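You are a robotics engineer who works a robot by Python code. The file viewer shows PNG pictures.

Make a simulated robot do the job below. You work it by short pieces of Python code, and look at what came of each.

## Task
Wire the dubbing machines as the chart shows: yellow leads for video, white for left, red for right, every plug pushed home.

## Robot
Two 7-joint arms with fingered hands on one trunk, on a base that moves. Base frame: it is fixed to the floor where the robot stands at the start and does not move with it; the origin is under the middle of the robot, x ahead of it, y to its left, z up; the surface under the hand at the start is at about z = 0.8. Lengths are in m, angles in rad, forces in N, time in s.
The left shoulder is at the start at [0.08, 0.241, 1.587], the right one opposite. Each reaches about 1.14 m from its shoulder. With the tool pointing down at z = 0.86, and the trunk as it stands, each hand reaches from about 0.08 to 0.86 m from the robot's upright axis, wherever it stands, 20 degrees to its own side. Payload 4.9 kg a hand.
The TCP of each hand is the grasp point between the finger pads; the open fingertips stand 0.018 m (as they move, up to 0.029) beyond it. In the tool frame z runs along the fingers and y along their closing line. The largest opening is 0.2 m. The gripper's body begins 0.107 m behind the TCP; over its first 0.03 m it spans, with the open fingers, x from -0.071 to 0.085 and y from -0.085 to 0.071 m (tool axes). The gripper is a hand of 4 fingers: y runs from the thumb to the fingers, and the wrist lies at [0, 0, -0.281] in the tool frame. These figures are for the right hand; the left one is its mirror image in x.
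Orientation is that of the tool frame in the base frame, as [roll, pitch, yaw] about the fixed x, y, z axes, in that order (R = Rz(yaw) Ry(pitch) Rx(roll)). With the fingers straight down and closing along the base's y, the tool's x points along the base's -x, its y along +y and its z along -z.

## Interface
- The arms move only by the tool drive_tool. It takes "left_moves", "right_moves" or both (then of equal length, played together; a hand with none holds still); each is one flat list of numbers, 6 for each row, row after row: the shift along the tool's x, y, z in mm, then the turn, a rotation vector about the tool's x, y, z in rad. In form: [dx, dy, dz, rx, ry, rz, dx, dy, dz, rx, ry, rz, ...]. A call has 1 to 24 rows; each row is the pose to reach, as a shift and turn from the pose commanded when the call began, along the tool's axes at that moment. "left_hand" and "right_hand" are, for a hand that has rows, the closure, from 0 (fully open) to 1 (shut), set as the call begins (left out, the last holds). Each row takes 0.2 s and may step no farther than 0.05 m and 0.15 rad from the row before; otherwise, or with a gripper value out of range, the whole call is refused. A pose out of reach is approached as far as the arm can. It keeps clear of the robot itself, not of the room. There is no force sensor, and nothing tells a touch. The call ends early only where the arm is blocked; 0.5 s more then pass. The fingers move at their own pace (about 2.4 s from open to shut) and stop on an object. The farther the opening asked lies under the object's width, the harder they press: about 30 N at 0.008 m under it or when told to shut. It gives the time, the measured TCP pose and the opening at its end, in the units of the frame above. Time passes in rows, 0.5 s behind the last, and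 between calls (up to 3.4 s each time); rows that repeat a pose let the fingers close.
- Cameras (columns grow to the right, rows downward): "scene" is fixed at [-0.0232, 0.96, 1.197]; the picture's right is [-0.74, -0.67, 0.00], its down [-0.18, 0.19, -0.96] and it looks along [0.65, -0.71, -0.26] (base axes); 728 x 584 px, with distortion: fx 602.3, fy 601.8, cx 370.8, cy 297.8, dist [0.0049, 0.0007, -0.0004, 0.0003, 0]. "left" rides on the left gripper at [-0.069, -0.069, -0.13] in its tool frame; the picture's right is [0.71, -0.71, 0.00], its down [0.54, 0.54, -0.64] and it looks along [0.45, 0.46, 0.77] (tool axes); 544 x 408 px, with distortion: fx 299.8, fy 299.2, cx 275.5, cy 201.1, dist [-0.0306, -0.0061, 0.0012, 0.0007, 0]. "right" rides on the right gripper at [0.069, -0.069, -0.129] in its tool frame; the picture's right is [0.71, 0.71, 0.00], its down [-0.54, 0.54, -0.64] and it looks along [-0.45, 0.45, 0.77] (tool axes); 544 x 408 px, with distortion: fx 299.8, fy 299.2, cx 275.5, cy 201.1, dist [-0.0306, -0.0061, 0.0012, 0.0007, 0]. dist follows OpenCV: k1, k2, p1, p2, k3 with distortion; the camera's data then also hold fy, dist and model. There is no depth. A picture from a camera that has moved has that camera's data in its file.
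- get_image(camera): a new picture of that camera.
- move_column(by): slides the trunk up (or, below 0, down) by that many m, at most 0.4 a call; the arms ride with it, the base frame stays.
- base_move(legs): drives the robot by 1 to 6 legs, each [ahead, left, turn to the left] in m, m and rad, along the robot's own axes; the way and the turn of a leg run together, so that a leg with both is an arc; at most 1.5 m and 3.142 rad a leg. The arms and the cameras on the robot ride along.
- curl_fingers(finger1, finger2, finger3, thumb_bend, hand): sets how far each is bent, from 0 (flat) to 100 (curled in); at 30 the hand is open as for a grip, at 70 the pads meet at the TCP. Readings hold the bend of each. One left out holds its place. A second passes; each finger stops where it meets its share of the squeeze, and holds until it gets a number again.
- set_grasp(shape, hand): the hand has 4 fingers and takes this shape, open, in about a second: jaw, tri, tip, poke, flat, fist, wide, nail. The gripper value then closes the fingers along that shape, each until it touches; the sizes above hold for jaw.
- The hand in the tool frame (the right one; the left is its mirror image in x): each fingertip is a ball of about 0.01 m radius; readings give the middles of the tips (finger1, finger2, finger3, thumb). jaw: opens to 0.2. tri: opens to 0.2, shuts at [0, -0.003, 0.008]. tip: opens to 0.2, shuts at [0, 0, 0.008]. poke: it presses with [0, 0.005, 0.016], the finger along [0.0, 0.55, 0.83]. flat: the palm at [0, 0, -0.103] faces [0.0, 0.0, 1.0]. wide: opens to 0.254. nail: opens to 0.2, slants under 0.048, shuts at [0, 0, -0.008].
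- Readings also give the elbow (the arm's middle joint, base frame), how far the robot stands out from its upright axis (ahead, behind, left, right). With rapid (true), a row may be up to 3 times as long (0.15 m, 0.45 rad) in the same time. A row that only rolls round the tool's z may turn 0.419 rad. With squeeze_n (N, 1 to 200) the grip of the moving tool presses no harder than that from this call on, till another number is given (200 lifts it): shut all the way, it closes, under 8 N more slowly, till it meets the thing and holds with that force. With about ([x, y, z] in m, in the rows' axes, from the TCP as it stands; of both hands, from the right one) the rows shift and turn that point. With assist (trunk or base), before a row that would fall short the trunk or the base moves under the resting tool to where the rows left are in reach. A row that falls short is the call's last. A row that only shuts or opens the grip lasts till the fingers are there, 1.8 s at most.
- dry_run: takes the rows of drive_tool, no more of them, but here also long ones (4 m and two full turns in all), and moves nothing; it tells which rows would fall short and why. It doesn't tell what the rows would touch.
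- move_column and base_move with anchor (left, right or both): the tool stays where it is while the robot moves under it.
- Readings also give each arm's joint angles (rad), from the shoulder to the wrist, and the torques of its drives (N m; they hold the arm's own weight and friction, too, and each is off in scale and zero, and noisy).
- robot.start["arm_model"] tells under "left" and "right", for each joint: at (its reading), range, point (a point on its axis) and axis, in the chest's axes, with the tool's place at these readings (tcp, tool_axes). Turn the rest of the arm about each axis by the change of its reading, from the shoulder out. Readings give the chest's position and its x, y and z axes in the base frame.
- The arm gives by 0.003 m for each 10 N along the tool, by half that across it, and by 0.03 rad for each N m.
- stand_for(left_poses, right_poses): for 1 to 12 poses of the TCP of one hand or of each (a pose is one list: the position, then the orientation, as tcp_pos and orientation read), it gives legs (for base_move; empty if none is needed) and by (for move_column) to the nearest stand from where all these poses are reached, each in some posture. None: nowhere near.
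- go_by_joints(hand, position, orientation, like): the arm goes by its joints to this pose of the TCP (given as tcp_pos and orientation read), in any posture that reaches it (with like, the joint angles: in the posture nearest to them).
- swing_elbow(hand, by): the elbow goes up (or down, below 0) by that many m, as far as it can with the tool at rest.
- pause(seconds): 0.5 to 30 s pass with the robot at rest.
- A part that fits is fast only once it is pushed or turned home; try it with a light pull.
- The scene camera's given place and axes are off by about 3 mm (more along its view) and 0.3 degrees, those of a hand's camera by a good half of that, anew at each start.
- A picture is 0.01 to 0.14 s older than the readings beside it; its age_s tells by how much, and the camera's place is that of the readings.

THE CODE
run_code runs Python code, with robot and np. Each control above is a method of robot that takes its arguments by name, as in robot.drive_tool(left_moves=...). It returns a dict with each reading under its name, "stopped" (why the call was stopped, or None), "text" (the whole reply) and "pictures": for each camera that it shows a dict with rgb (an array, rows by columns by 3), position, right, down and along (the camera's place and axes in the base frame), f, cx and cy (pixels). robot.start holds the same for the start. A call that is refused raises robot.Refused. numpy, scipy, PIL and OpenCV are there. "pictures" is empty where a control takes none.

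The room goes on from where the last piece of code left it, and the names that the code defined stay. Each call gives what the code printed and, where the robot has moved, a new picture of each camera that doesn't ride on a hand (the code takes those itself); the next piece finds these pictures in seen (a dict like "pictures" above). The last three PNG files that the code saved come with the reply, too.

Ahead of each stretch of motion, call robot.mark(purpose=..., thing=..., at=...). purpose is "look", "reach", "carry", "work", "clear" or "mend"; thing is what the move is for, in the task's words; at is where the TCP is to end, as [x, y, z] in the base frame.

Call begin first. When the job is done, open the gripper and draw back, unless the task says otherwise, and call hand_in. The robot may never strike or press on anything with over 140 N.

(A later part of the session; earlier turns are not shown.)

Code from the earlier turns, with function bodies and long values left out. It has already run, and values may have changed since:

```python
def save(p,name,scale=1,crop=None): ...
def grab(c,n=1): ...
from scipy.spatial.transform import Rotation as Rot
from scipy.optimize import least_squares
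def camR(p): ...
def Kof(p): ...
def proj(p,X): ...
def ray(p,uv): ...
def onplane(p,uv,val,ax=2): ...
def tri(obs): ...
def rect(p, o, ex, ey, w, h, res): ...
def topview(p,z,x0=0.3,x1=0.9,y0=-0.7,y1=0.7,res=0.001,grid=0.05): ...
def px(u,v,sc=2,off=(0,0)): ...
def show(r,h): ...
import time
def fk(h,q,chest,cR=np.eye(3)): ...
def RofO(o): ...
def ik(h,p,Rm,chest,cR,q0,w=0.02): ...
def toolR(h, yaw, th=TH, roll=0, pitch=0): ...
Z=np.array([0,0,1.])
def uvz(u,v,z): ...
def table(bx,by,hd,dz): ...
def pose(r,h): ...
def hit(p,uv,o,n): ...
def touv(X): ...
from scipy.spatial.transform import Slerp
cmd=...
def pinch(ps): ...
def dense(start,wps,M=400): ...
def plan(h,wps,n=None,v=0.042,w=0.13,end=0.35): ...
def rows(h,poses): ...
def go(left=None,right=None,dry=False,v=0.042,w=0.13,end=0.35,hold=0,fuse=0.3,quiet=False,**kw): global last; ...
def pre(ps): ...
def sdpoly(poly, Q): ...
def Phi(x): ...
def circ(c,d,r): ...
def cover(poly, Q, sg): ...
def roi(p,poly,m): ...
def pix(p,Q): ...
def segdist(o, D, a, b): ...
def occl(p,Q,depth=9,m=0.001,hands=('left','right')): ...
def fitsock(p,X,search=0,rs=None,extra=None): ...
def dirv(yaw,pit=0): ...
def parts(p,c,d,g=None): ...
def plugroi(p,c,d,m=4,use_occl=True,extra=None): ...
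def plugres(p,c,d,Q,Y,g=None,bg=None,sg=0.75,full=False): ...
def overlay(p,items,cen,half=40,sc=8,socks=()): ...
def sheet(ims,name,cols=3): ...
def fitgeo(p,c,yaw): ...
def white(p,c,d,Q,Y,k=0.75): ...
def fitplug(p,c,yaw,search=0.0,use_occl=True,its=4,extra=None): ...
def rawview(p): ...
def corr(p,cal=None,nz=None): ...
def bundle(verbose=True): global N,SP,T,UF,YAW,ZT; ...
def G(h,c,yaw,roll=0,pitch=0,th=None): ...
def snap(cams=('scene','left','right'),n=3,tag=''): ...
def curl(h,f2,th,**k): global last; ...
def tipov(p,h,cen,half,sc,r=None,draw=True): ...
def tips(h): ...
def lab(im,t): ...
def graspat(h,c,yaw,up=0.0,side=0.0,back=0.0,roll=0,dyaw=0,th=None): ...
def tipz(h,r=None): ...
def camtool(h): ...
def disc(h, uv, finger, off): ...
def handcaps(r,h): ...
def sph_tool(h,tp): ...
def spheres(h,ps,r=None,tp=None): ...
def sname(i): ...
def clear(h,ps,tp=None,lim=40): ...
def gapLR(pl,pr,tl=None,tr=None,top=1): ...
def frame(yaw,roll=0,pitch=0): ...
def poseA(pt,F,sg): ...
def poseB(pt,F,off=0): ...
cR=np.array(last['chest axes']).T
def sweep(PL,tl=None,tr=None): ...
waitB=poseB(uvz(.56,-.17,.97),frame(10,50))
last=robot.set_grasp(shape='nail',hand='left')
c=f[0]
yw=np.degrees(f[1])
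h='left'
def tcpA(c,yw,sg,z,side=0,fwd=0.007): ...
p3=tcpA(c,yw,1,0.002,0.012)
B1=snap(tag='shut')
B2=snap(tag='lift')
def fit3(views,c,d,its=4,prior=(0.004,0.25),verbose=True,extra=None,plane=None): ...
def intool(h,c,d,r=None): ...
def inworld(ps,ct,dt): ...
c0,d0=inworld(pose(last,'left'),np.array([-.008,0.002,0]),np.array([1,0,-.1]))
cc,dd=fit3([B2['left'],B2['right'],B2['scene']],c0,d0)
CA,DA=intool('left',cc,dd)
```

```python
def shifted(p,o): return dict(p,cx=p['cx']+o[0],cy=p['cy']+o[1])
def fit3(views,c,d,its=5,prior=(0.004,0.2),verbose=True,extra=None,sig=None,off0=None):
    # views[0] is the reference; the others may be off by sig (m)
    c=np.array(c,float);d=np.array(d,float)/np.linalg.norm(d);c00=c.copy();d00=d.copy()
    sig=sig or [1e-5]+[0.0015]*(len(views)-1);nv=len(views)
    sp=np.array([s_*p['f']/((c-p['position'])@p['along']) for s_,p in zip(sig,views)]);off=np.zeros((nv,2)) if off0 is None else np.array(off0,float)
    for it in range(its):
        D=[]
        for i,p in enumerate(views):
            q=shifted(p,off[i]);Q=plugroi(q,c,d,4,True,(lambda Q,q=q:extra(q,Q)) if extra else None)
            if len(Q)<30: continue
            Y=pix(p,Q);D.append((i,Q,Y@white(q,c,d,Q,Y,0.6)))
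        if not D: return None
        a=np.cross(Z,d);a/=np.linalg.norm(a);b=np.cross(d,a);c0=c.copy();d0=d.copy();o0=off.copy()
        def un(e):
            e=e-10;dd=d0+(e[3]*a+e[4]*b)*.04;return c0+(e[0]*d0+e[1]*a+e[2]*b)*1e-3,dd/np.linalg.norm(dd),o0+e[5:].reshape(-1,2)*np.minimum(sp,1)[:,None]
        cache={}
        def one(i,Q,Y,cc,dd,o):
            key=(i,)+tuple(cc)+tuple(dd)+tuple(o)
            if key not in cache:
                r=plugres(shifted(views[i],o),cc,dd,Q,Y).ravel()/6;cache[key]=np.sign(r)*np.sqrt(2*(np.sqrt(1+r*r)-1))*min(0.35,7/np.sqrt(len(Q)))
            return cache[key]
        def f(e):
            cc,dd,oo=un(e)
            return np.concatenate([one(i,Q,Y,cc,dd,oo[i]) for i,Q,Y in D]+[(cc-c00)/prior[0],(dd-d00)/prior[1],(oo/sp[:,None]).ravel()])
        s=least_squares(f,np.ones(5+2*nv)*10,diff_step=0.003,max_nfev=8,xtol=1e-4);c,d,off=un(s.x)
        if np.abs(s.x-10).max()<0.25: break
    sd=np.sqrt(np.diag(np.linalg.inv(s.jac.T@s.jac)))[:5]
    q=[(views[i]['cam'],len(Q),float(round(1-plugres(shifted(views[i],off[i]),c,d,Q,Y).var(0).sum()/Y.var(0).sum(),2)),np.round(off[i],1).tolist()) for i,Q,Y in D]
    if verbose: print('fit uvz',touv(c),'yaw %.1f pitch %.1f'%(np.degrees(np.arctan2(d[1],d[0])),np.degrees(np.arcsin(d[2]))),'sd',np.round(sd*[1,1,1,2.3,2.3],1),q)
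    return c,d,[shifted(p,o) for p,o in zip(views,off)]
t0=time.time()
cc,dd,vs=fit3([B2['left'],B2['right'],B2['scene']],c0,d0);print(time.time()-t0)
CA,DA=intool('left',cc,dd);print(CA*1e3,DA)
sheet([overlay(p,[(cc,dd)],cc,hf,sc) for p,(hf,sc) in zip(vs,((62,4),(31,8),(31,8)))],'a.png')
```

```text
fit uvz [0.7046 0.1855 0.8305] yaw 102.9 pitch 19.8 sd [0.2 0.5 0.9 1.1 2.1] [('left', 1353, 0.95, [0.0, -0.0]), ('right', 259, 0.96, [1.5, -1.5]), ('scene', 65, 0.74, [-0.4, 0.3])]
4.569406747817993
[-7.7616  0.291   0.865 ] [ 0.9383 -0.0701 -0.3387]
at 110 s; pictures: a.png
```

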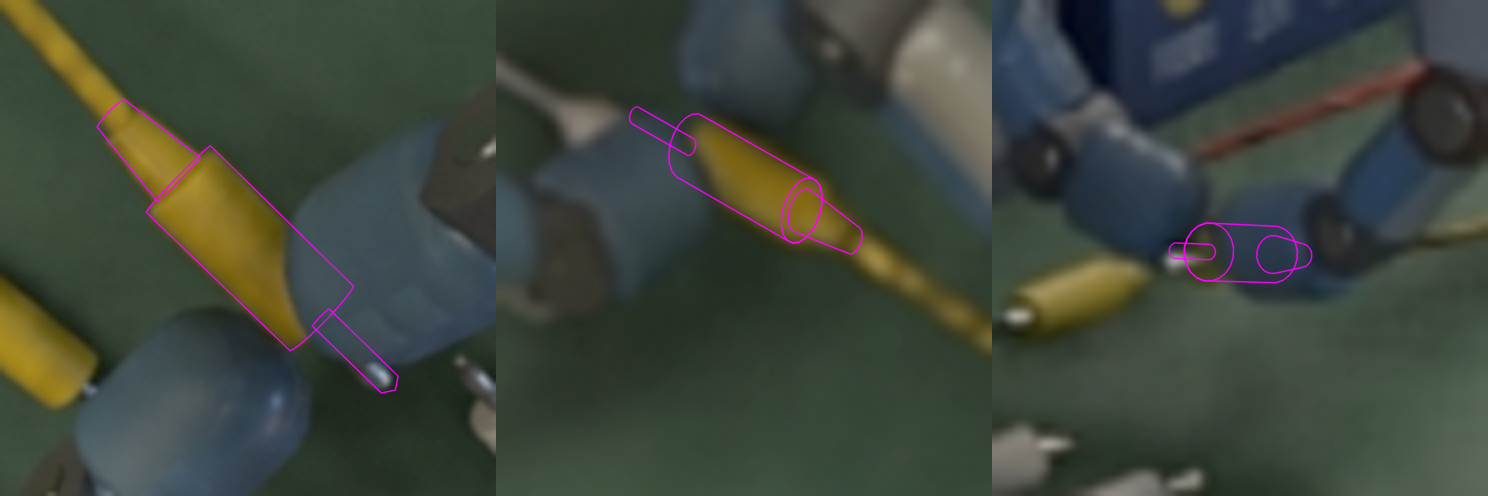

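```python
def plugframeA(DA):
    z=np.array([0,0,-1.]);z=z-(z@DA)*DA;z/=np.linalg.norm(z);return np.stack([DA,np.cross(z,DA),z],1)
def placeA(H,F,CA,DA):
    Rm=F@plugframeA(DA).T;return (H-Rm@CA,Rm)
RX=lambda a:Rot.from_euler('x',a,degrees=True).as_matrix()
def takeB(c,F,off=0,back=0.006,rel=90): return poseB(c-back*F[:,0],F@RX(rel),off)
H=uvz(.62,.04,.895);FA=frame(10,-38,5)
a=placeA(H,FA,CA,DA);b=takeB(H,FA,0.06)
mid=(uvz(.65,.15,.875),Slerp([0,1],Rot.from_matrix([cmd['left'][1],a[1]]))(0.3).as_matrix())
print(gapLR(a,takeB(H,FA),top=5),gapLR(a,b,top=2))
WL=[mid,a];WR=[(waitB[0]+(b[0]-waitB[0])*0.1,b[1]),b]
PL=go(left=WL,right=WR,dry=True);print(sweep(PL))
```

```text
[(4.0, 'th.14', 'th.14'), (5.1, 'f2.14', 'th.14'), (10.4, 'f2.9', 'f1.4'), (13.8, 'th.14', 'f2.14'), (16.9, 'f2.14', 'f2.14')] [(29.6, 'f2.10', 'th.14'), (41.3, 'f2.11', 'f2.14')]
16 rows; every row is in reach
left fingertips at the last pose, as now bent (base frame): [[0.483, 0.161, 0.914], [0.613, 0.14, 0.91], [0.741, 0.135, 0.878], [0.613, 0.16, 0.895]]
right fingertips at the last pose, as now bent (base frame): [[0.512, 0.063, 0.939], [0.572, 0.088, 0.902], [0.515, 0.079, 0.927], [0.563, 0.115, 0.939]]
((29.6, 'f2.10', 'th.14', 15), {})
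at 110 s; pictures: scene
```

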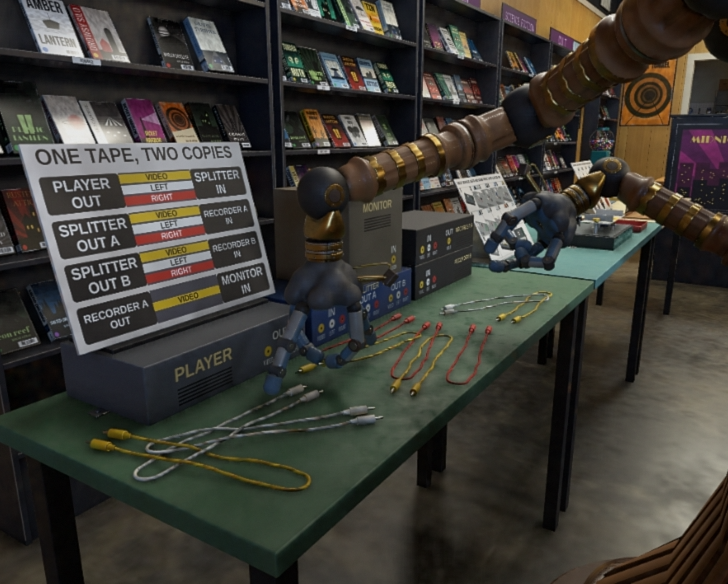

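```python
go(left=WL,right=WR,hold=1);tips('left');tips('right');print(last['left_width'],last['left_elbow'],last['right_elbow'])
B3=snap(tag='meet')
c0,d0=inworld(pose(last,'left'),CA,DA)
cc,dd,vs=fit3([B3['right'],B3['left'],B3['scene']],c0,d0)
print(intool('left',cc,dd),intool('right',cc,dd))
sheet([overlay(p,[(cc,dd)],cc,hf,sc) for p,(hf,sc) in zip(vs,((83,3),(83,3),(62,4)))],'a.png')
```

```text
left t 114.8 pinch uvz [0.6261 0.0353 0.8881] err mm [ 0.5  1.6 -1.9] rot mrad [-2.  0. -3.] q [-0.76  1.39  2.06  1.82 -1.29 -1.85 -2.98]
right t 114.8 pinch uvz [0.5766 0.0017 0.9199] err mm [ 0.4  0.3 -1.1] rot mrad [0. 2. 3.] q [ 0.06 -0.51 -0.46  2.31  0.36 -0.88  2.  ]
t 114.8 [22.0, 75.0, 22.0, 85.0] [[-120.6, 0.1, 3.8], [0.5, 10.1, -7.5], [121.7, -0.2, 4.5], [0.0, -6.8, -7.6]]
t 114.8 [100.0, 64.0, 75.0, 65.0] [[-25.8, -0.4, -56.6], [0.2, 25.5, 8.0], [-34.5, 0.4, -39.5], [0.1, -22.1, 7.1]]
0.0001 [0.5436, -0.0338, 1.2898] [0.0585, -0.3059, 0.9809]
fit uvz [0.6195 0.0468 0.896 ] yaw -2.7 pitch -3.3 sd [0.4 0.8 0.9 1.2 0.9] [('right', 426, 0.81, [-0.0, 0.0]), ('left', 1288, 0.24, [3.2, 3.4]), ('scene', 142, 0.77, [-0.1, -0.1])]
(array([-0.0105, -0.0018, -0.0041]), array([ 0.9953,  0.0093, -0.0966])) (array([ 0.0023, -0.0046,  0.0732]), array([0.833 , 0.2473, 0.495 ]))
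at 115 s; pictures: scene, a.png
```

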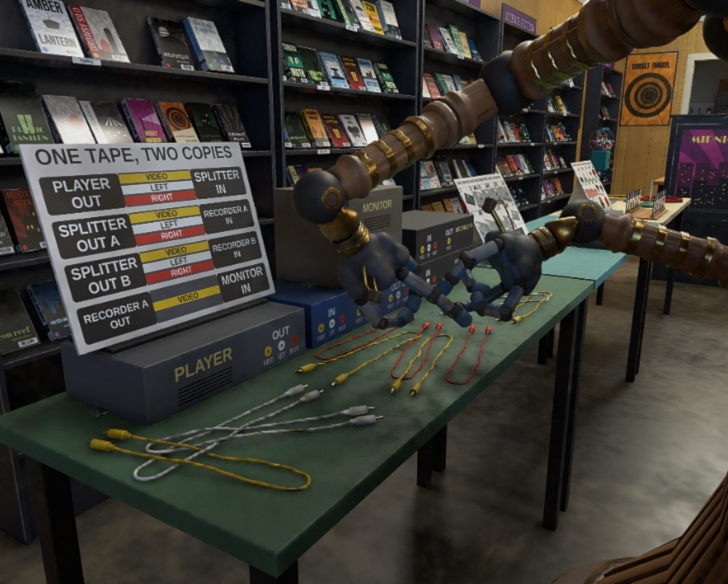

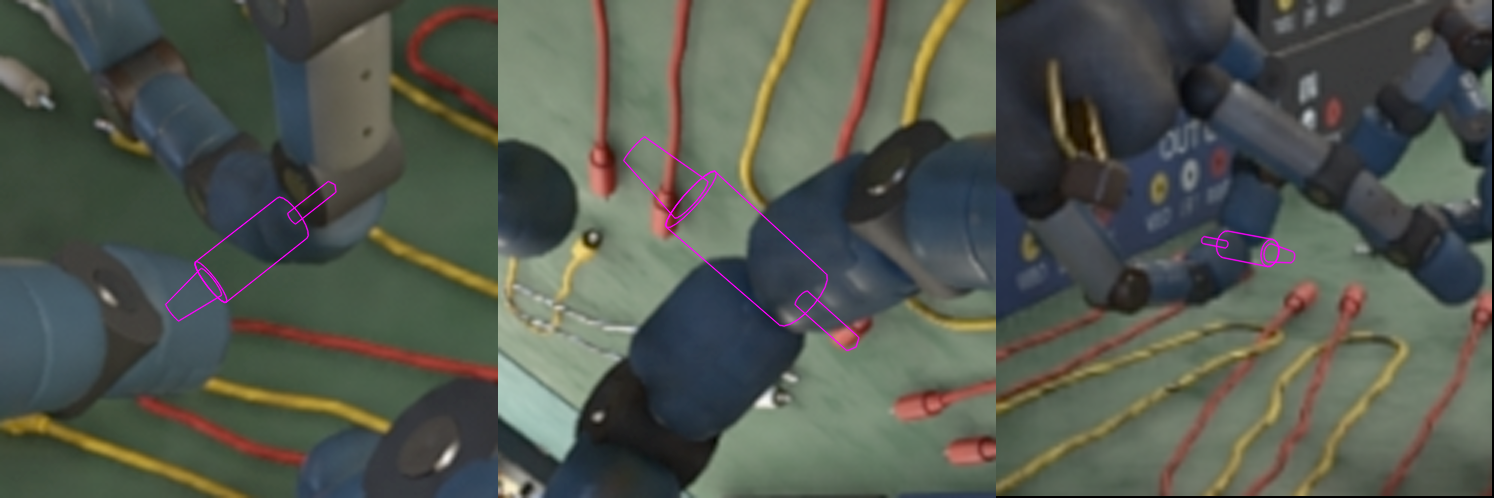

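```python
Hh=pose(last,'left')[0]
B4=snap(n=8,tag='meet')
sheet([tipov(B4['right'],'left',Hh,90,4,draw=False),tipov(B4['scene'],'left',Hh,40,9,draw=False),tipov(B4['left'],'left',Hh,90,4,draw=False),tipov(B2['scene'],'left',pose(B2['scene']['read'],'left')[0]+[0,0,.01],30,12,draw=True)],'a.png',2)
```

```text
at 115 s; pictures: a.png
```

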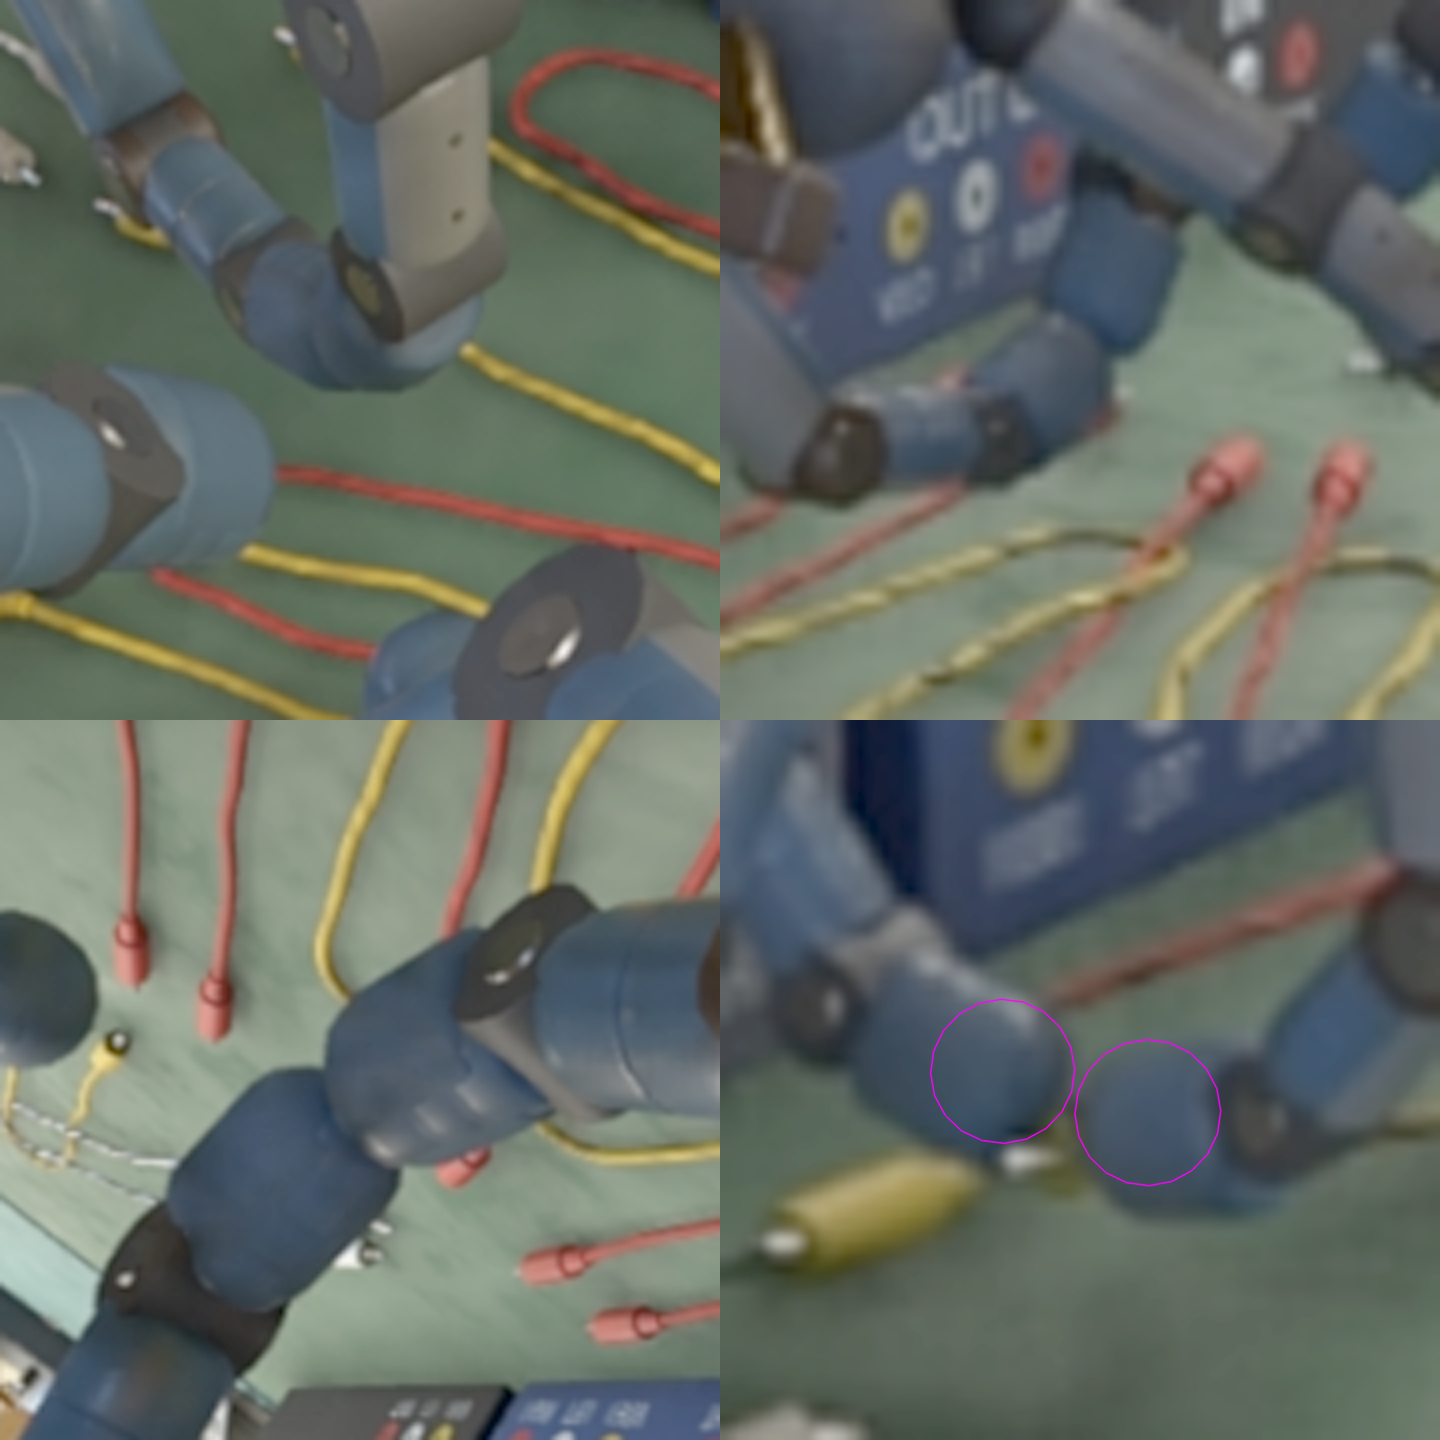

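```python
for cam in('scene',):
    c1=onplane(B4['scene'],[341,379],ZT+.006);f=fitplug(B4['scene'],c1,np.radians(110),0.004);print(f)
c=f[0];yw=np.degrees(f[1])
ch=np.array(last['chest position'])+[0,0,.09]
for nm,ps in [('pick',tcpA(c,yw,1,0.03)),('W1',tcpA([.63,.38],-90,-1,0.0)),('W2',tcpA([.52,.38],-120,-1,0.0)),('Y3',tcpA([.53,.25],113,1,0.0)),('Y1',tcpA([.7,.66],20,-1,0.0)),('W3',tcpA([.73,-.17],80,1,0.0)),('R3',tcpA([.6,-.1],-65,-1,0.0)),('H+',placeA(H,FA,CA,DA)),('H-',placeA(H,FA,CA*[-1,1,1],DA*[-1,1,1])),('H2+',placeA(uvz(.62,-.3,.895),FA,CA,DA)),('H2-',placeA(uvz(.62,-.3,.895),FA,CA*[-1,1,1],DA*[-1,1,1]))]:
    q,e1,e2=ik('left',*ps,ch,cR,np.array([.8,.5,-1.0,1.6,.8,-1.5,0]));print(nm,np.round(q,2),round(e1,4),round(e2,3),fk('left',q,ch,cR)[2][3])
save(topview(B4['scene'],ZT+.005,x0=.35,x1=.85,y0=-.2,y1=.72),'a.png')
```

```text
(array([0.6397, 0.3004, 0.8046]), np.float64(1.8134148753937116), np.float64(0.9269515938517111), 1.0)
pick [ 1.04  0.24 -1.12  1.72  0.22 -1.82  0.18] 0.0 0.0 [0.2293 0.2737 1.0472]
W1 [ 1.2   0.33 -1.25  1.62  0.31 -1.72 -0.1 ] 0.0 0.0 [0.2196 0.3175 1.0583]
W2 [ 0.93 -0.1  -0.56  1.87 -0.05 -1.79 -1.09] 0.0 0.0 [0.1687 0.1538 1.0293]
Y3 [ 1.57  0.6  -2.08  1.94  0.52 -1.61  0.83] 0.0 0.0 [0.1427 0.4106 1.0976]
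Y1 [ 0.78  0.83 -0.76  0.66  0.55 -1.36  1.39] 0.0 0.0 [0.3739 0.4449 1.1985]
W3 [-0.17  0.7  -1.08  1.09  0.61 -1.49  0.72] 0.0 0.0 [0.4558 0.1394 1.1482]
R3 [ 0.16  0.32 -1.15  1.59  0.29 -1.72  1.26] 0.0 0.0 [0.3121 0.1888 1.0584]
H+ [ 1.1   0.43 -1.33  1.66  1.13 -1.81 -1.36] 0.0 0.0 [0.2465 0.3471 1.0752]
H- [ 0.84  0.25 -0.89  1.65  0.91 -1.99  1.81] 0.0 0.0 [0.251  0.2712 1.0511]
H2+ [ 0.26  0.55 -1.17  1.45  1.13 -1.37 -0.93] 0.0 0.0 [0.3928 0.2429 1.1052]
H2- [ 0.09  0.43 -0.85  1.45  0.98 -1.5   2.28] 0.0 0.0 [0.3631 0.1994 1.0822]
at 115 s; pictures: a.png
```

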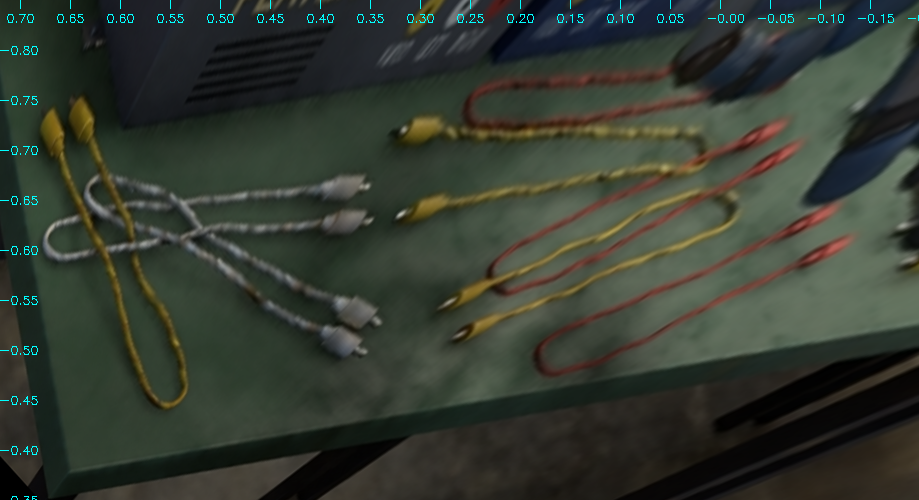

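```python
robot.mark(purpose='mend',thing='yellow lead, first plug: pick it up again',at=list(tcpA(c,yw,1,0.003)[0]))
last=robot.move_column(by=0.09)
for k in cmd: cmd[k]=pose(last,k)
waitB=poseB(uvz(.56,-.13,.95),frame(10,52))
hov=tcpA(c,yw,1,0.06,0,0)
WL=[hov];WR=[waitB]
PL=go(left=WL,right=WR,dry=True);print(sweep(PL))
go(left=WL,right=WR,left_hand=0.87,squeeze_n=200);tips('left')
last=robot.swing_elbow(hand='left',by=-0.3);show(last,'left')
```

```text
17 rows; every row is in reach
left fingertips at the last pose, as now bent (base frame): [[0.669, 0.182, 0.856], [0.649, 0.302, 0.868], [0.61, 0.418, 0.856], [0.633, 0.298, 0.868]]
right fingertips at the last pose, as now bent (base frame): [[0.521, -0.068, 0.974], [0.577, -0.044, 0.931], [0.522, -0.053, 0.962], [0.571, -0.017, 0.969]]
((39.7, 'f2.8', 'th.14', 0), {})
left t 120.2 pinch uvz [0.6831 0.1853 0.8522] err mm [-0.  -0.5  0.4] rot mrad [2. 2. 7.] q [-0.74  1.4   2.22  1.8  -1.21 -1.   -1.16]
right t 120.2 pinch uvz [ 0.561  -0.1294  0.9496] err mm [ 1.1  0.9 -0.3] rot mrad [-2.  0. -0.] q [ 0.01 -0.59 -0.07  2.29  0.77 -0.98  1.73]
t 120.2 [0.0, 71.0, 0.0, 60.0] [[-145.8, -0.8, -12.9], [-0.1, 21.8, -7.8], [146.3, 0.4, -13.5], [0.0, -23.3, -8.3]]
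left t 123.3 stopped None pos [0.6398, 0.3009, 0.8587] ori [-3.138, -0.004, 1.818] w 0.0258 nail bend [0.0, 71.0, 0.0, 60.0] 
  tips [[-0.1458, -0.0008, -0.0129], [-0.0001, 0.0218, -0.0078], [0.1463, 0.0004, -0.0135], [0.0, -0.0233, -0.0083]] 
  q [-1.063, 0.483, 1.501, 1.796, -0.501, -1.801, -0.494] elbow [0.3227, 0.0328, 1.0824]
at 123 s; pictures: scene
```

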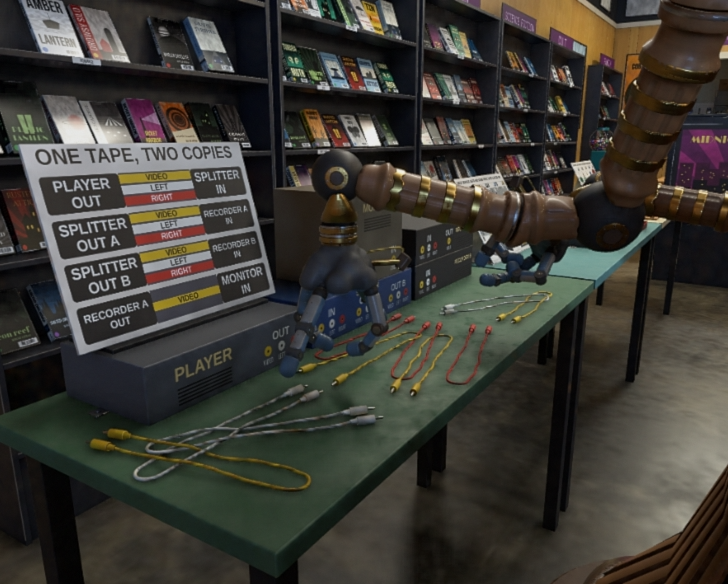

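```python
last=robot.swing_elbow(hand='left',by=-0.08);show(last,'left')
ch=np.array(last['chest position']);cR=np.array(last['chest axes']).T;q0=np.array(last['left_joint angles'])
for s in(0.3,0.6,0.9):
    q1=ik('left',*cmd['left'],ch,cR,np.array([s,.3,-.8*s-.1,1.8,.3*s,-1.9,0]))[0]
    dev=[fk('left',q0+(q1-q0)*t,ch,cR)[0]-cmd['left'][0] for t in(.25,.5,.75)]
    print(np.round(q1,2),fk('left',q1,ch,cR)[2][3],np.round(dev,3).tolist())
```

```text
left t 124.6 stopped None pos [0.6398, 0.3013, 0.8587] ori [-3.138, -0.004, 1.818] w 0.0258 nail bend [0.0, 71.0, 0.0, 60.0] 
  tips [[-0.1458, -0.0008, -0.0129], [-0.0001, 0.0218, -0.0078], [0.1463, 0.0004, -0.0135], [0.0, -0.0233, -0.0083]] 
  q [-0.84, 0.227, 1.054, 1.796, -0.213, -1.904, -0.213] elbow [0.273, 0.1287, 1.046]
[ 0.35  0.14 -0.31  1.77  0.04 -1.91  0.03] [0.2467 0.2134 1.0398] [[0.016, 0.009, 0.02], [0.022, 0.015, 0.024], [0.016, 0.012, 0.016]]
[ 0.6   0.16 -0.6   1.77  0.09 -1.91  0.08] [0.243  0.2305 1.041 ] [[0.024, 0.01, 0.026], [0.032, 0.017, 0.032], [0.023, 0.014, 0.022]]
[ 0.84  0.2  -0.88  1.77  0.16 -1.9   0.15] [0.2389 0.2537 1.0439] [[0.035, 0.008, 0.035], [0.048, 0.015, 0.045], [0.035, 0.015, 0.032]]
at 125 s; pictures: scene
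```

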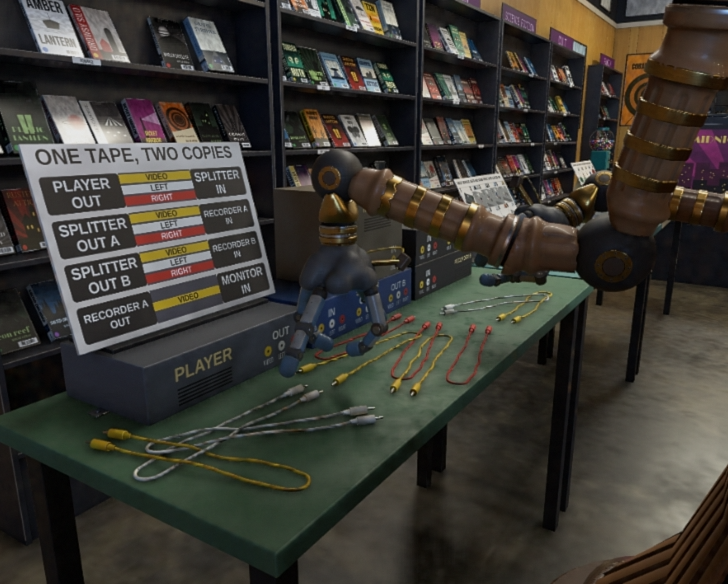

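```python
q1=ik('left',*cmd['left'],ch,cR,np.array([.75,.3,-.7,1.8,.2,-1.9,0]))[0]
last=robot.go_by_joints(hand='left',position=list(cmd['left'][0]),orientation=list(Rot.from_matrix(cmd['left'][1]).as_euler('xyz')),like=list(q1));show(last,'left')
A=snap(('scene','left'),tag='hover')
for cam in('scene','left'):
    f=fitplug(A[cam],c,np.radians(yw),0.002);print(cam,f and (f[0],np.degrees(f[1]).round(1),round(f[2],2),round(f[3],2)))
c=f[0];yw=np.degrees(f[1]);h='left'
go(left=[tcpA(c,yw,1,0.016,0,0.0),tcpA(c,yw,1,0.001,0,0.0)],v=0.02,fuse=0,hold=1);tips(h);tipz(h);print(last['left_joint torques'])
B0=snap(('scene','left'),tag='down')
sheet([tipov(B[k],h,c+[0,0,dz],hf,sc) for B in(B0,) for k,hf,sc,dz in(('left',100,3,0),('scene',50,6,.01))],'a.png')
```

```text
left t 130.2 stopped None pos [0.6391, 0.3016, 0.8586] ori [-3.139, 0.004, 1.817] w 0.0258 nail bend [0.0, 71.0, 0.0, 60.0] 
  tips [[-0.1458, -0.0008, -0.0129], [-0.0001, 0.0218, -0.0078], [0.1463, 0.0004, -0.0135], [0.0, -0.0233, -0.0083]] 
  q [0.686, 0.159, -0.686, 1.796, 0.108, -1.916, 0.089] elbow [0.2409, 0.2315, 1.0401]
scene (array([0.6397, 0.3005, 0.8046]), np.float64(103.5), np.float64(0.95), 1.0)
left (array([0.6384, 0.3045, 0.8046]), np.float64(105.2), np.float64(0.97), 0.74)
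left t 131.3 pinch uvz [0.6837 0.1911 0.7945] err mm [1.1 1.1 1.7] rot mrad [-1.  1.  0.] q [ 0.69  0.13 -0.67  1.68  0.08 -1.78  0.08]
t 131.3 [0.0, 71.0, 0.0, 60.0] [[-145.8, -0.8, -12.9], [-0.1, 21.8, -7.8], [146.3, 0.4, -13.5], [0.0, -20.9, -7.8]]
tip heights mm f2 10.4 th 10.5
[-1.05, 15.24, 0.1, 10.56, 0.05, 0.35, 0.09]
at 131 s; pictures: scene, a.png
```

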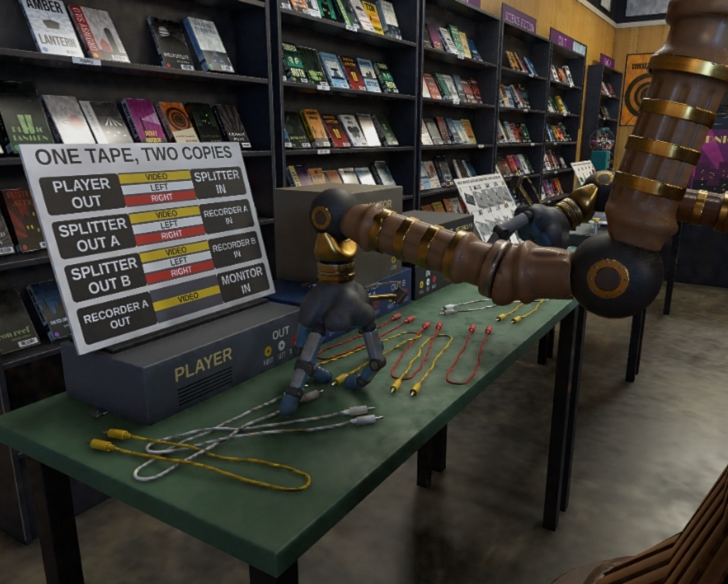

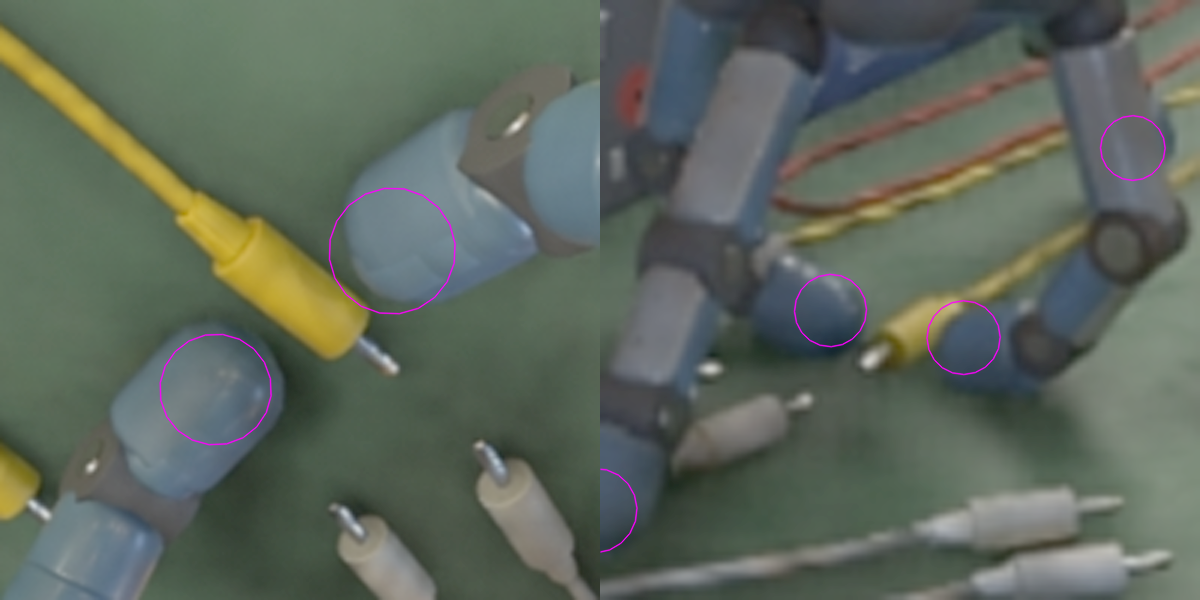

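```python
f=fitplug(B0['left'],c,np.radians(yw));print(intool('left',f[0],dirv(f[1])),f[2:])
ct=intool('left',f[0],dirv(f[1]))[0]
sh=np.clip(ct[0]+0.001,-.004,.004)
p_,R_=cmd['left'];g=(p_+R_[:,0]*sh+[0,0,-0.0007],R_)
go(left=g,left_hand=1,squeeze_n=12,fuse=0,hold=2);tips(h);tipz(h);print(last['left_joint torques'],last['left_width'])
B1=snap(('left',),tag='shut')
robot.mark(purpose='carry',thing='yellow lead, first plug, to the right hand',at=list(H))
go(left=(g[0]+[0,0,.05],R_),v=0.012,fuse=0.3);tips(h);print(last['left_width'])
B2=snap(tag='lift')
last=robot.pause(seconds=2);tips(h);print(last['left_width'])
B3=snap(('left',),tag='lift2')
sheet([tipov(B['left'],h,pose(B['left']['read'],h)[0],80,3,draw=False) for B in(B1,B2,B3)],'a.png')
```

```text
(array([-0.004 , -0.0019, -0.0033]), array([ 1.    , -0.0022, -0.001 ])) (np.float64(0.941949932168528), 0.8706076891277388)
left t 132.4 pinch uvz [0.6834 0.1887 0.7953] err mm [0.6 1.7 3.2] rot mrad [ 0. -1. -2.] q [ 0.68  0.13 -0.67  1.68  0.08 -1.78  0.08]
t 132.4 [0.0, 74.0, 0.0, 63.0] [[-144.6, 0.6, -13.1], [0.1, 13.0, -7.9], [143.6, -0.1, -12.0], [-0.3, -13.9, -7.8]]
tip heights mm f2 11.4 th 11.3
[-0.67, 15.65, 0.53, 9.96, 0.16, 0.11, 0.05] 0.0084
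left t 134.5 pinch uvz [0.6842 0.1867 0.8422] err mm [ 1.3 -0.3  0.1] rot mrad [-0.  2. -1.] q [ 0.67  0.15 -0.66  1.78  0.1  -1.89  0.09]
t 134.5 [25.0, 74.0, 26.0, 63.0] [[-117.0, 0.4, 6.1], [0.8, 12.2, -8.5], [114.9, -0.3, 5.7], [0.0, -11.8, -9.7]]
0.0092
t 136.5 [25.0, 74.0, 26.0, 63.0] [[-117.0, 0.4, 6.1], [0.8, 12.2, -8.5], [114.9, -0.3, 5.7], [0.0, -11.8, -9.7]]
0.0092
at 137 s; pictures: scene, a.png
```

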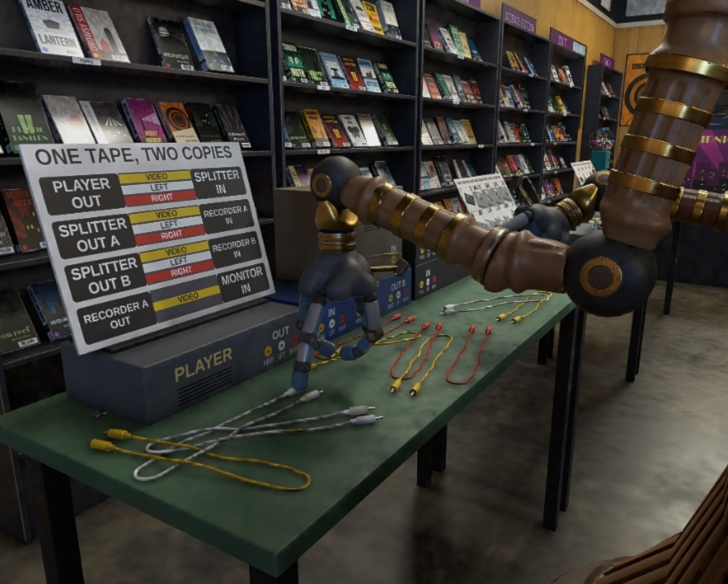

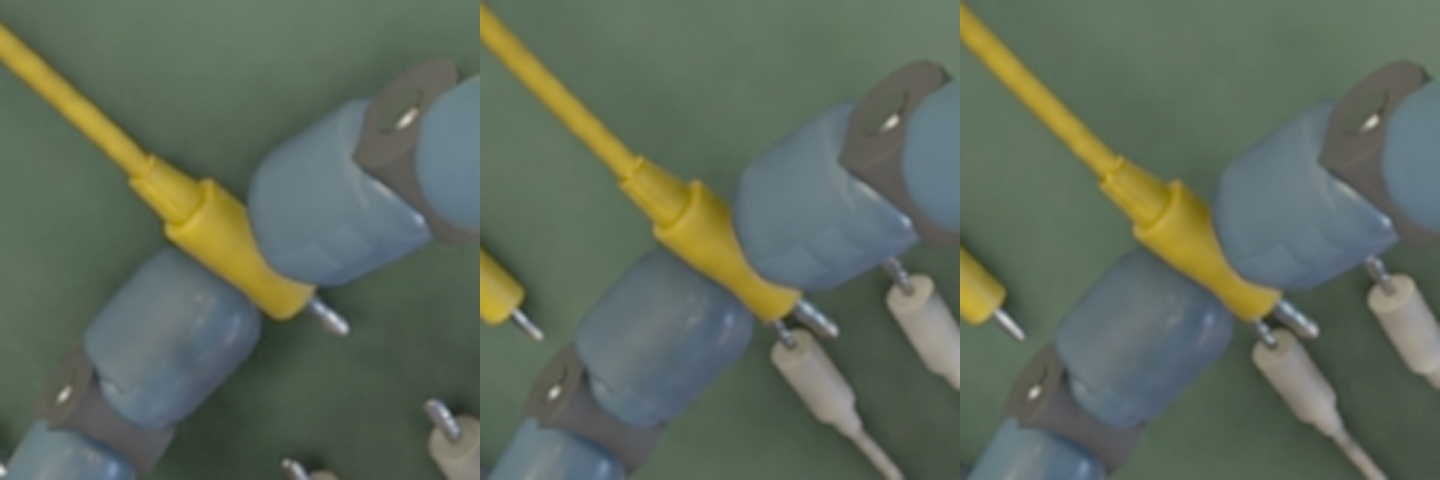

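```python
last=robot.curl_fingers(finger1=0,finger3=0,hand='left');tips('left');print(last['left_width'])
B3=snap(tag='spread')
c0,d0=inworld(pose(last,'left'),np.array([-.001,0.0,-.003]),np.array([1,0,0]))
cc,dd,vs=fit3([B3['left'],B3['right'],B3['scene']],c0,d0)
CA,DA=intool('left',cc,dd);print(CA*1e3,DA)
sheet([overlay(p,[(cc,dd)],cc,hf,sc) for p,(hf,sc) in zip(vs,((62,4),(31,8),(31,8)))],'a.png')
```

```text
t 137.5 [20.0, 74.0, 19.0, 63.0] [[-123.8, -0.1, 1.0], [0.8, 12.2, -8.5], [126.2, 0.2, 0.5], [0.0, -11.8, -9.7]]
0.1103
fit uvz [0.6823 0.1884 0.8506] yaw 108.4 pitch 5.8 sd [0.2 0.4 0.7 0.6 1. ] [('left', 984, 0.91, [-0.0, -0.0]), ('right', 159, 0.88, [1.4, -0.8]), ('scene', 96, 0.7, [0.4, 0.6])]
[ 2.1222 -0.3896 -1.4519] [ 0.9932 -0.0561 -0.1015]
at 138 s; pictures: scene, a.png
```

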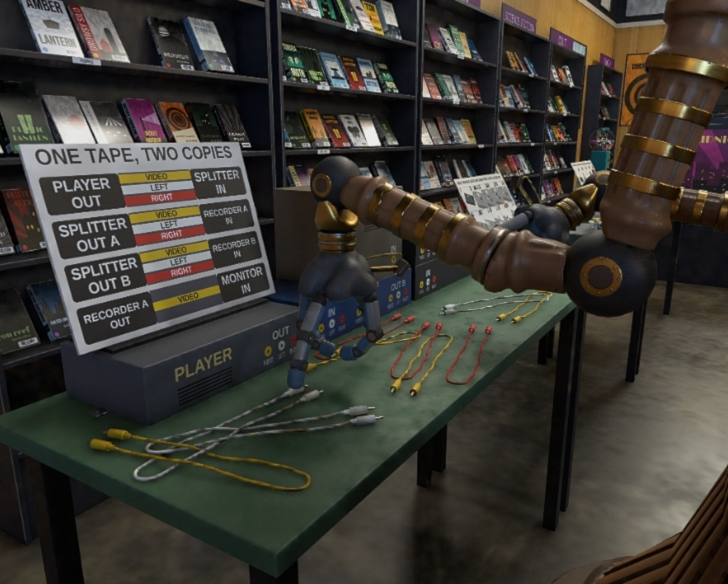

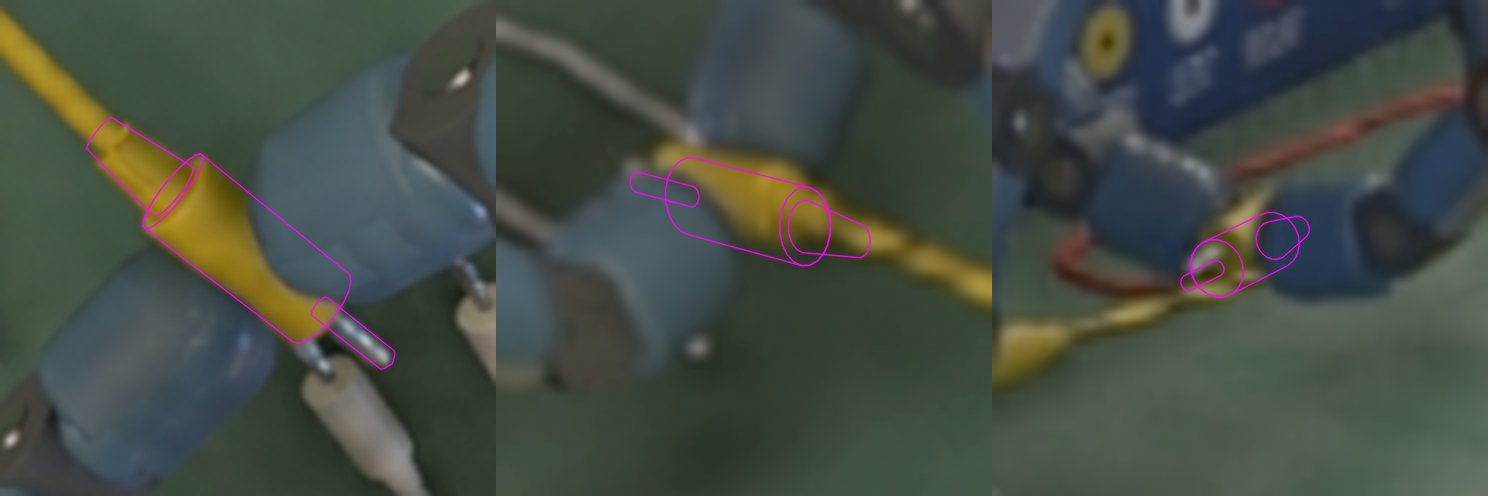

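```python
robot.mark(purpose='mend',thing='yellow lead, first plug: take it farther forward',at=list(g[0]))
go(left=(g[0]+[0,0,.0025],R_),v=0.02,fuse=0);tips(h)
g2=(g[0]+R_[:,0]*0.0055,R_)
go(left=[(g[0]+[0,0,.003],R_)],left_hand=0.88,squeeze_n=200,fuse=0,hold=1,quiet=True)
go(left=g2,fuse=0);tips(h);tipz(h)
B0=snap(('left',),tag='down')
f=fitplug(B0['left'],c+[0,-.002,0],np.radians(yw));print(intool('left',f[0],dirv(f[1])),f[2:])
go(left=g2,left_hand=0.975,squeeze_n=12,fuse=0,hold=2);tips(h);tipz(h);print(last['left_width'])
robot.mark(purpose='carry',thing='yellow lead, first plug, to the right hand',at=list(H))
go(left=(g2[0]+[0,0,.05],R_),v=0.015,fuse=0.3);tips(h);print(last['left_width'])
B2=snap(tag='lift')
sheet([tipov(B['left'],h,pose(B['left']['read'],h)[0],80,3,draw=False) for B in(B0,B2)],'a.png')
```

```text
left t 138.8 pinch uvz [0.6827 0.1892 0.799 ] err mm [-0.1  2.3  4.4] rot mrad [-12.  -4.  -2.] q [ 0.67  0.13 -0.65  1.69  0.09 -1.79  0.07]
t 138.8 [17.0, 74.0, 16.0, 63.0] [[-129.1, -0.4, -1.6], [0.8, 12.2, -8.5], [132.2, -0.4, -4.1], [0.0, -11.8, -9.7]]
left t 140.6 pinch uvz [0.6816 0.1917 0.7939] err mm [-0.8 -0.8  1.8] rot mrad [ 1.  1. -2.] q [ 0.67  0.12 -0.65  1.69  0.08 -1.78  0.06]
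t 140.6 [0.0, 71.0, 0.0, 60.0] [[-146.2, 0.4, -12.7], [-0.3, 21.1, -8.9], [146.1, 0.3, -12.5], [-0.2, -20.9, -9.3]]
tip heights mm f2 11.0 th 11.4
(array([-0.007 , -0.0012, -0.0039]), array([ 0.9998, -0.021 ,  0.001 ])) (np.float64(0.9499903639918673), 0.891683569979716)
left t 141.7 pinch uvz [0.6814 0.1929 0.7933] err mm [-0.9  0.4  1.2] rot mrad [ 2. -2. -1.] q [ 0.67  0.12 -0.65  1.69  0.07 -1.78  0.06]
t 141.7 [0.0, 74.0, 0.0, 63.0] [[-140.1, 0.0, -9.4], [0.0, 13.3, -10.3], [139.3, -0.3, -7.2], [0.1, -13.3, -9.7]]
tip heights mm f2 11.8 th 11.1
0.0112
left t 143.1 pinch uvz [0.6823 0.1929 0.8408] err mm [-0.   0.4 -1.3] rot mrad [-0.  0. -2.] q [ 0.71  0.15 -0.7   1.78  0.1  -1.89  0.09]
t 143.1 [25.0, 75.0, 17.0, 63.0] [[-115.7, 0.1, 6.0], [0.0, 13.3, -10.3], [125.7, -0.7, 1.9], [0.1, -13.3, -9.7]]
0.011
at 143 s; pictures: scene, a.png
```

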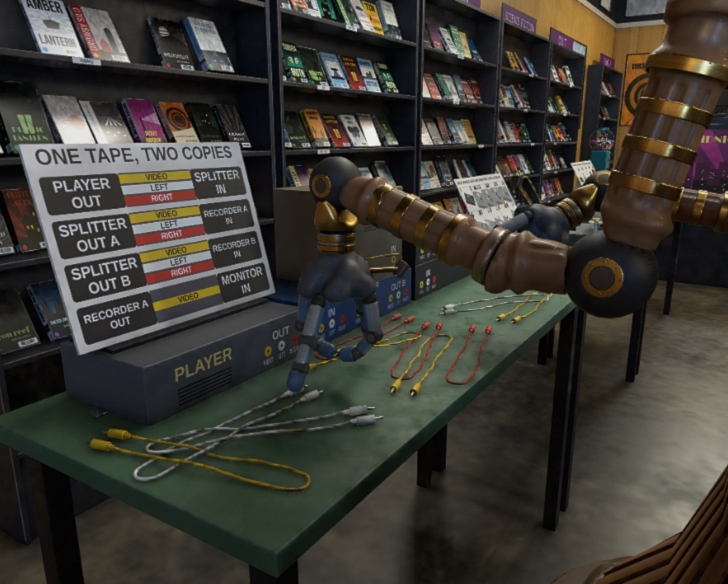

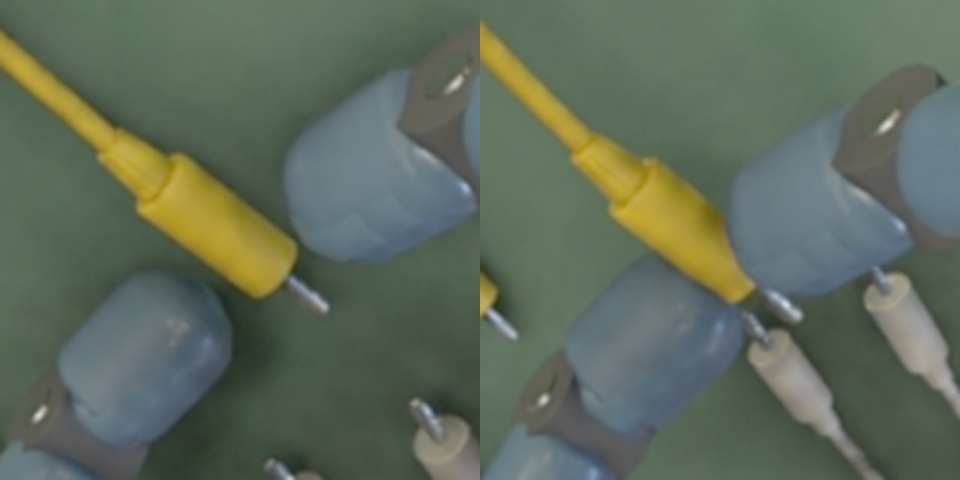

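```python
def inhandA(view,ct,dt,others=(),pos=0.0015):
    c0,d0=inworld(pose(view['read'],'left'),ct,dt)
    cc,dd,vs=fit3([view]+list(others),c0,d0,prior=(pos,0.12))
    return intool('left',cc,dd,view['read'])+(vs,cc,dd)
CA,DA,vs,cc,dd=inhandA(B2['left'],np.array([-.006,0,-.003]),np.array([1,0,-.05]));print(CA*1e3,DA)
last=robot.curl_fingers(finger1=0,hand='left');tips('left')
H=uvz(.62,.06,.89);FA=frame(10,-38,3)
a=placeA(H,FA,CA,DA);b=takeB(H,FA,0.055,0.0075)
mid=(uvz(.655,.16,.87),Slerp([0,1],Rot.from_matrix([cmd['left'][1],a[1]]))(0.3).as_matrix())
WL=[mid,a];WR=[(waitB[0]+(b[0]-waitB[0])*0.1,b[1]),b]
PL=go(left=WL,right=WR,dry=True);print(sweep(PL))
```

```text
fit uvz [0.6817 0.1859 0.8516] yaw 107.7 pitch 4.7 sd [0.2 0.4 0.7 0.7 1.3] [('left', 1373, 0.95, [-0.0, 0.0])]
[-6.8426  0.0722 -3.9603] [ 0.9956 -0.046  -0.082 ]
t 144.1 [19.0, 75.0, 17.0, 63.0] [[-125.5, 0.8, 0.4], [0.0, 13.3, -10.3], [125.7, -0.7, 1.9], [0.1, -13.3, -9.7]]
16 rows; every row is in reach
left fingertips at the last pose, as now bent (base frame): [[0.482, 0.153, 0.885], [0.607, 0.16, 0.903], [0.733, 0.174, 0.888], [0.606, 0.18, 0.887]]
right fingertips at the last pose, as now bent (base frame): [[0.512, 0.087, 0.936], [0.57, 0.111, 0.897], [0.514, 0.103, 0.925], [0.563, 0.139, 0.935]]
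((23.1, 'f1.13', 'f3.10', 15), {})
at 144 s; pictures: scene
```

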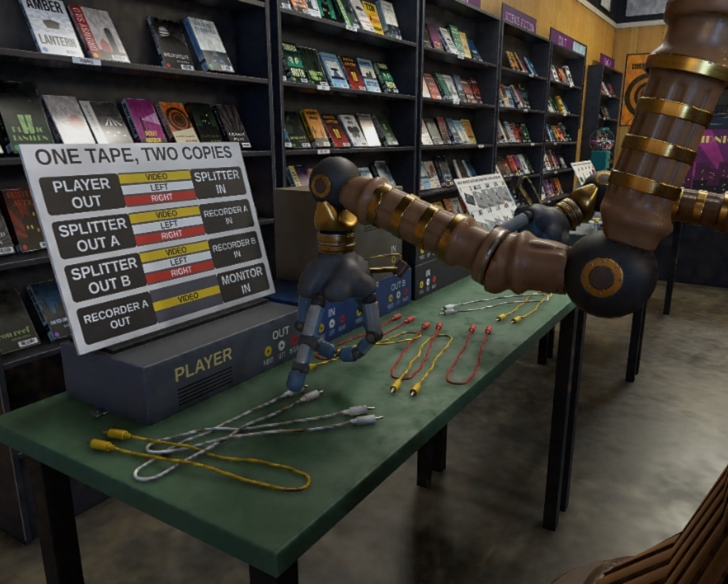

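```python
go(left=WL,right=WR,hold=1,w=0.11);tips('left');tips('right');print(last['left_elbow'],last['right_elbow'])
B3=snap(tag='meet')
c0,d0=inworld(pose(last,'left'),CA,DA)
cc,dd,vs=fit3([B3['right'],B3['left'],B3['scene']],c0,d0)
print(intool('left',cc,dd),intool('right',cc,dd))
sheet([overlay(p,[(cc,dd)],cc,hf,sc) for p,(hf,sc) in zip(vs,((83,3),(83,3),(62,4)))],'a.png')
```

```text
left t 148.3 pinch uvz [0.6251 0.0525 0.8838] err mm [-1.2  0.6  1.4] rot mrad [-7. -2.  2.] q [ 0.77  0.03 -0.61  1.83  0.72 -1.94 -1.6 ]
right t 148.3 pinch uvz [0.5789 0.0258 0.9164] err mm [0.2 1.3 1.3] rot mrad [ 0.  4. -0.] q [ 0.06 -0.48 -0.47  2.08  0.42 -0.7   1.94]
t 148.3 [18.0, 75.0, 17.0, 63.0] [[-126.6, -0.9, -1.3], [0.0, 12.1, -9.9], [125.7, -0.7, 1.9], [0.1, -13.3, -9.7]]
t 148.3 [100.0, 64.0, 75.0, 65.0] [[-25.8, -0.4, -56.6], [0.2, 25.5, 8.0], [-34.5, 0.4, -39.5], [0.1, -22.1, 7.1]]
[0.2027, 0.198, 1.0308] [0.0705, -0.3042, 1.0643]
fit uvz [0.6183 0.0635 0.8914] yaw 8.9 pitch 8.1 sd [0.2 0.5 0.8 0.9 0.5] [('right', 358, 0.89, [0.0, 0.0]), ('left', 1437, 0.65, [4.0, -1.2]), ('scene', 209, 0.93, [0.9, -0.3])]
(array([-0.0076, -0.0021, -0.0057]), array([ 0.9901,  0.0273, -0.1376])) (array([ 0.0037, -0.0006,  0.0666]), array([ 0.8481, -0.0615,  0.5263]))
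at 148 s; pictures: scene, a.png
```

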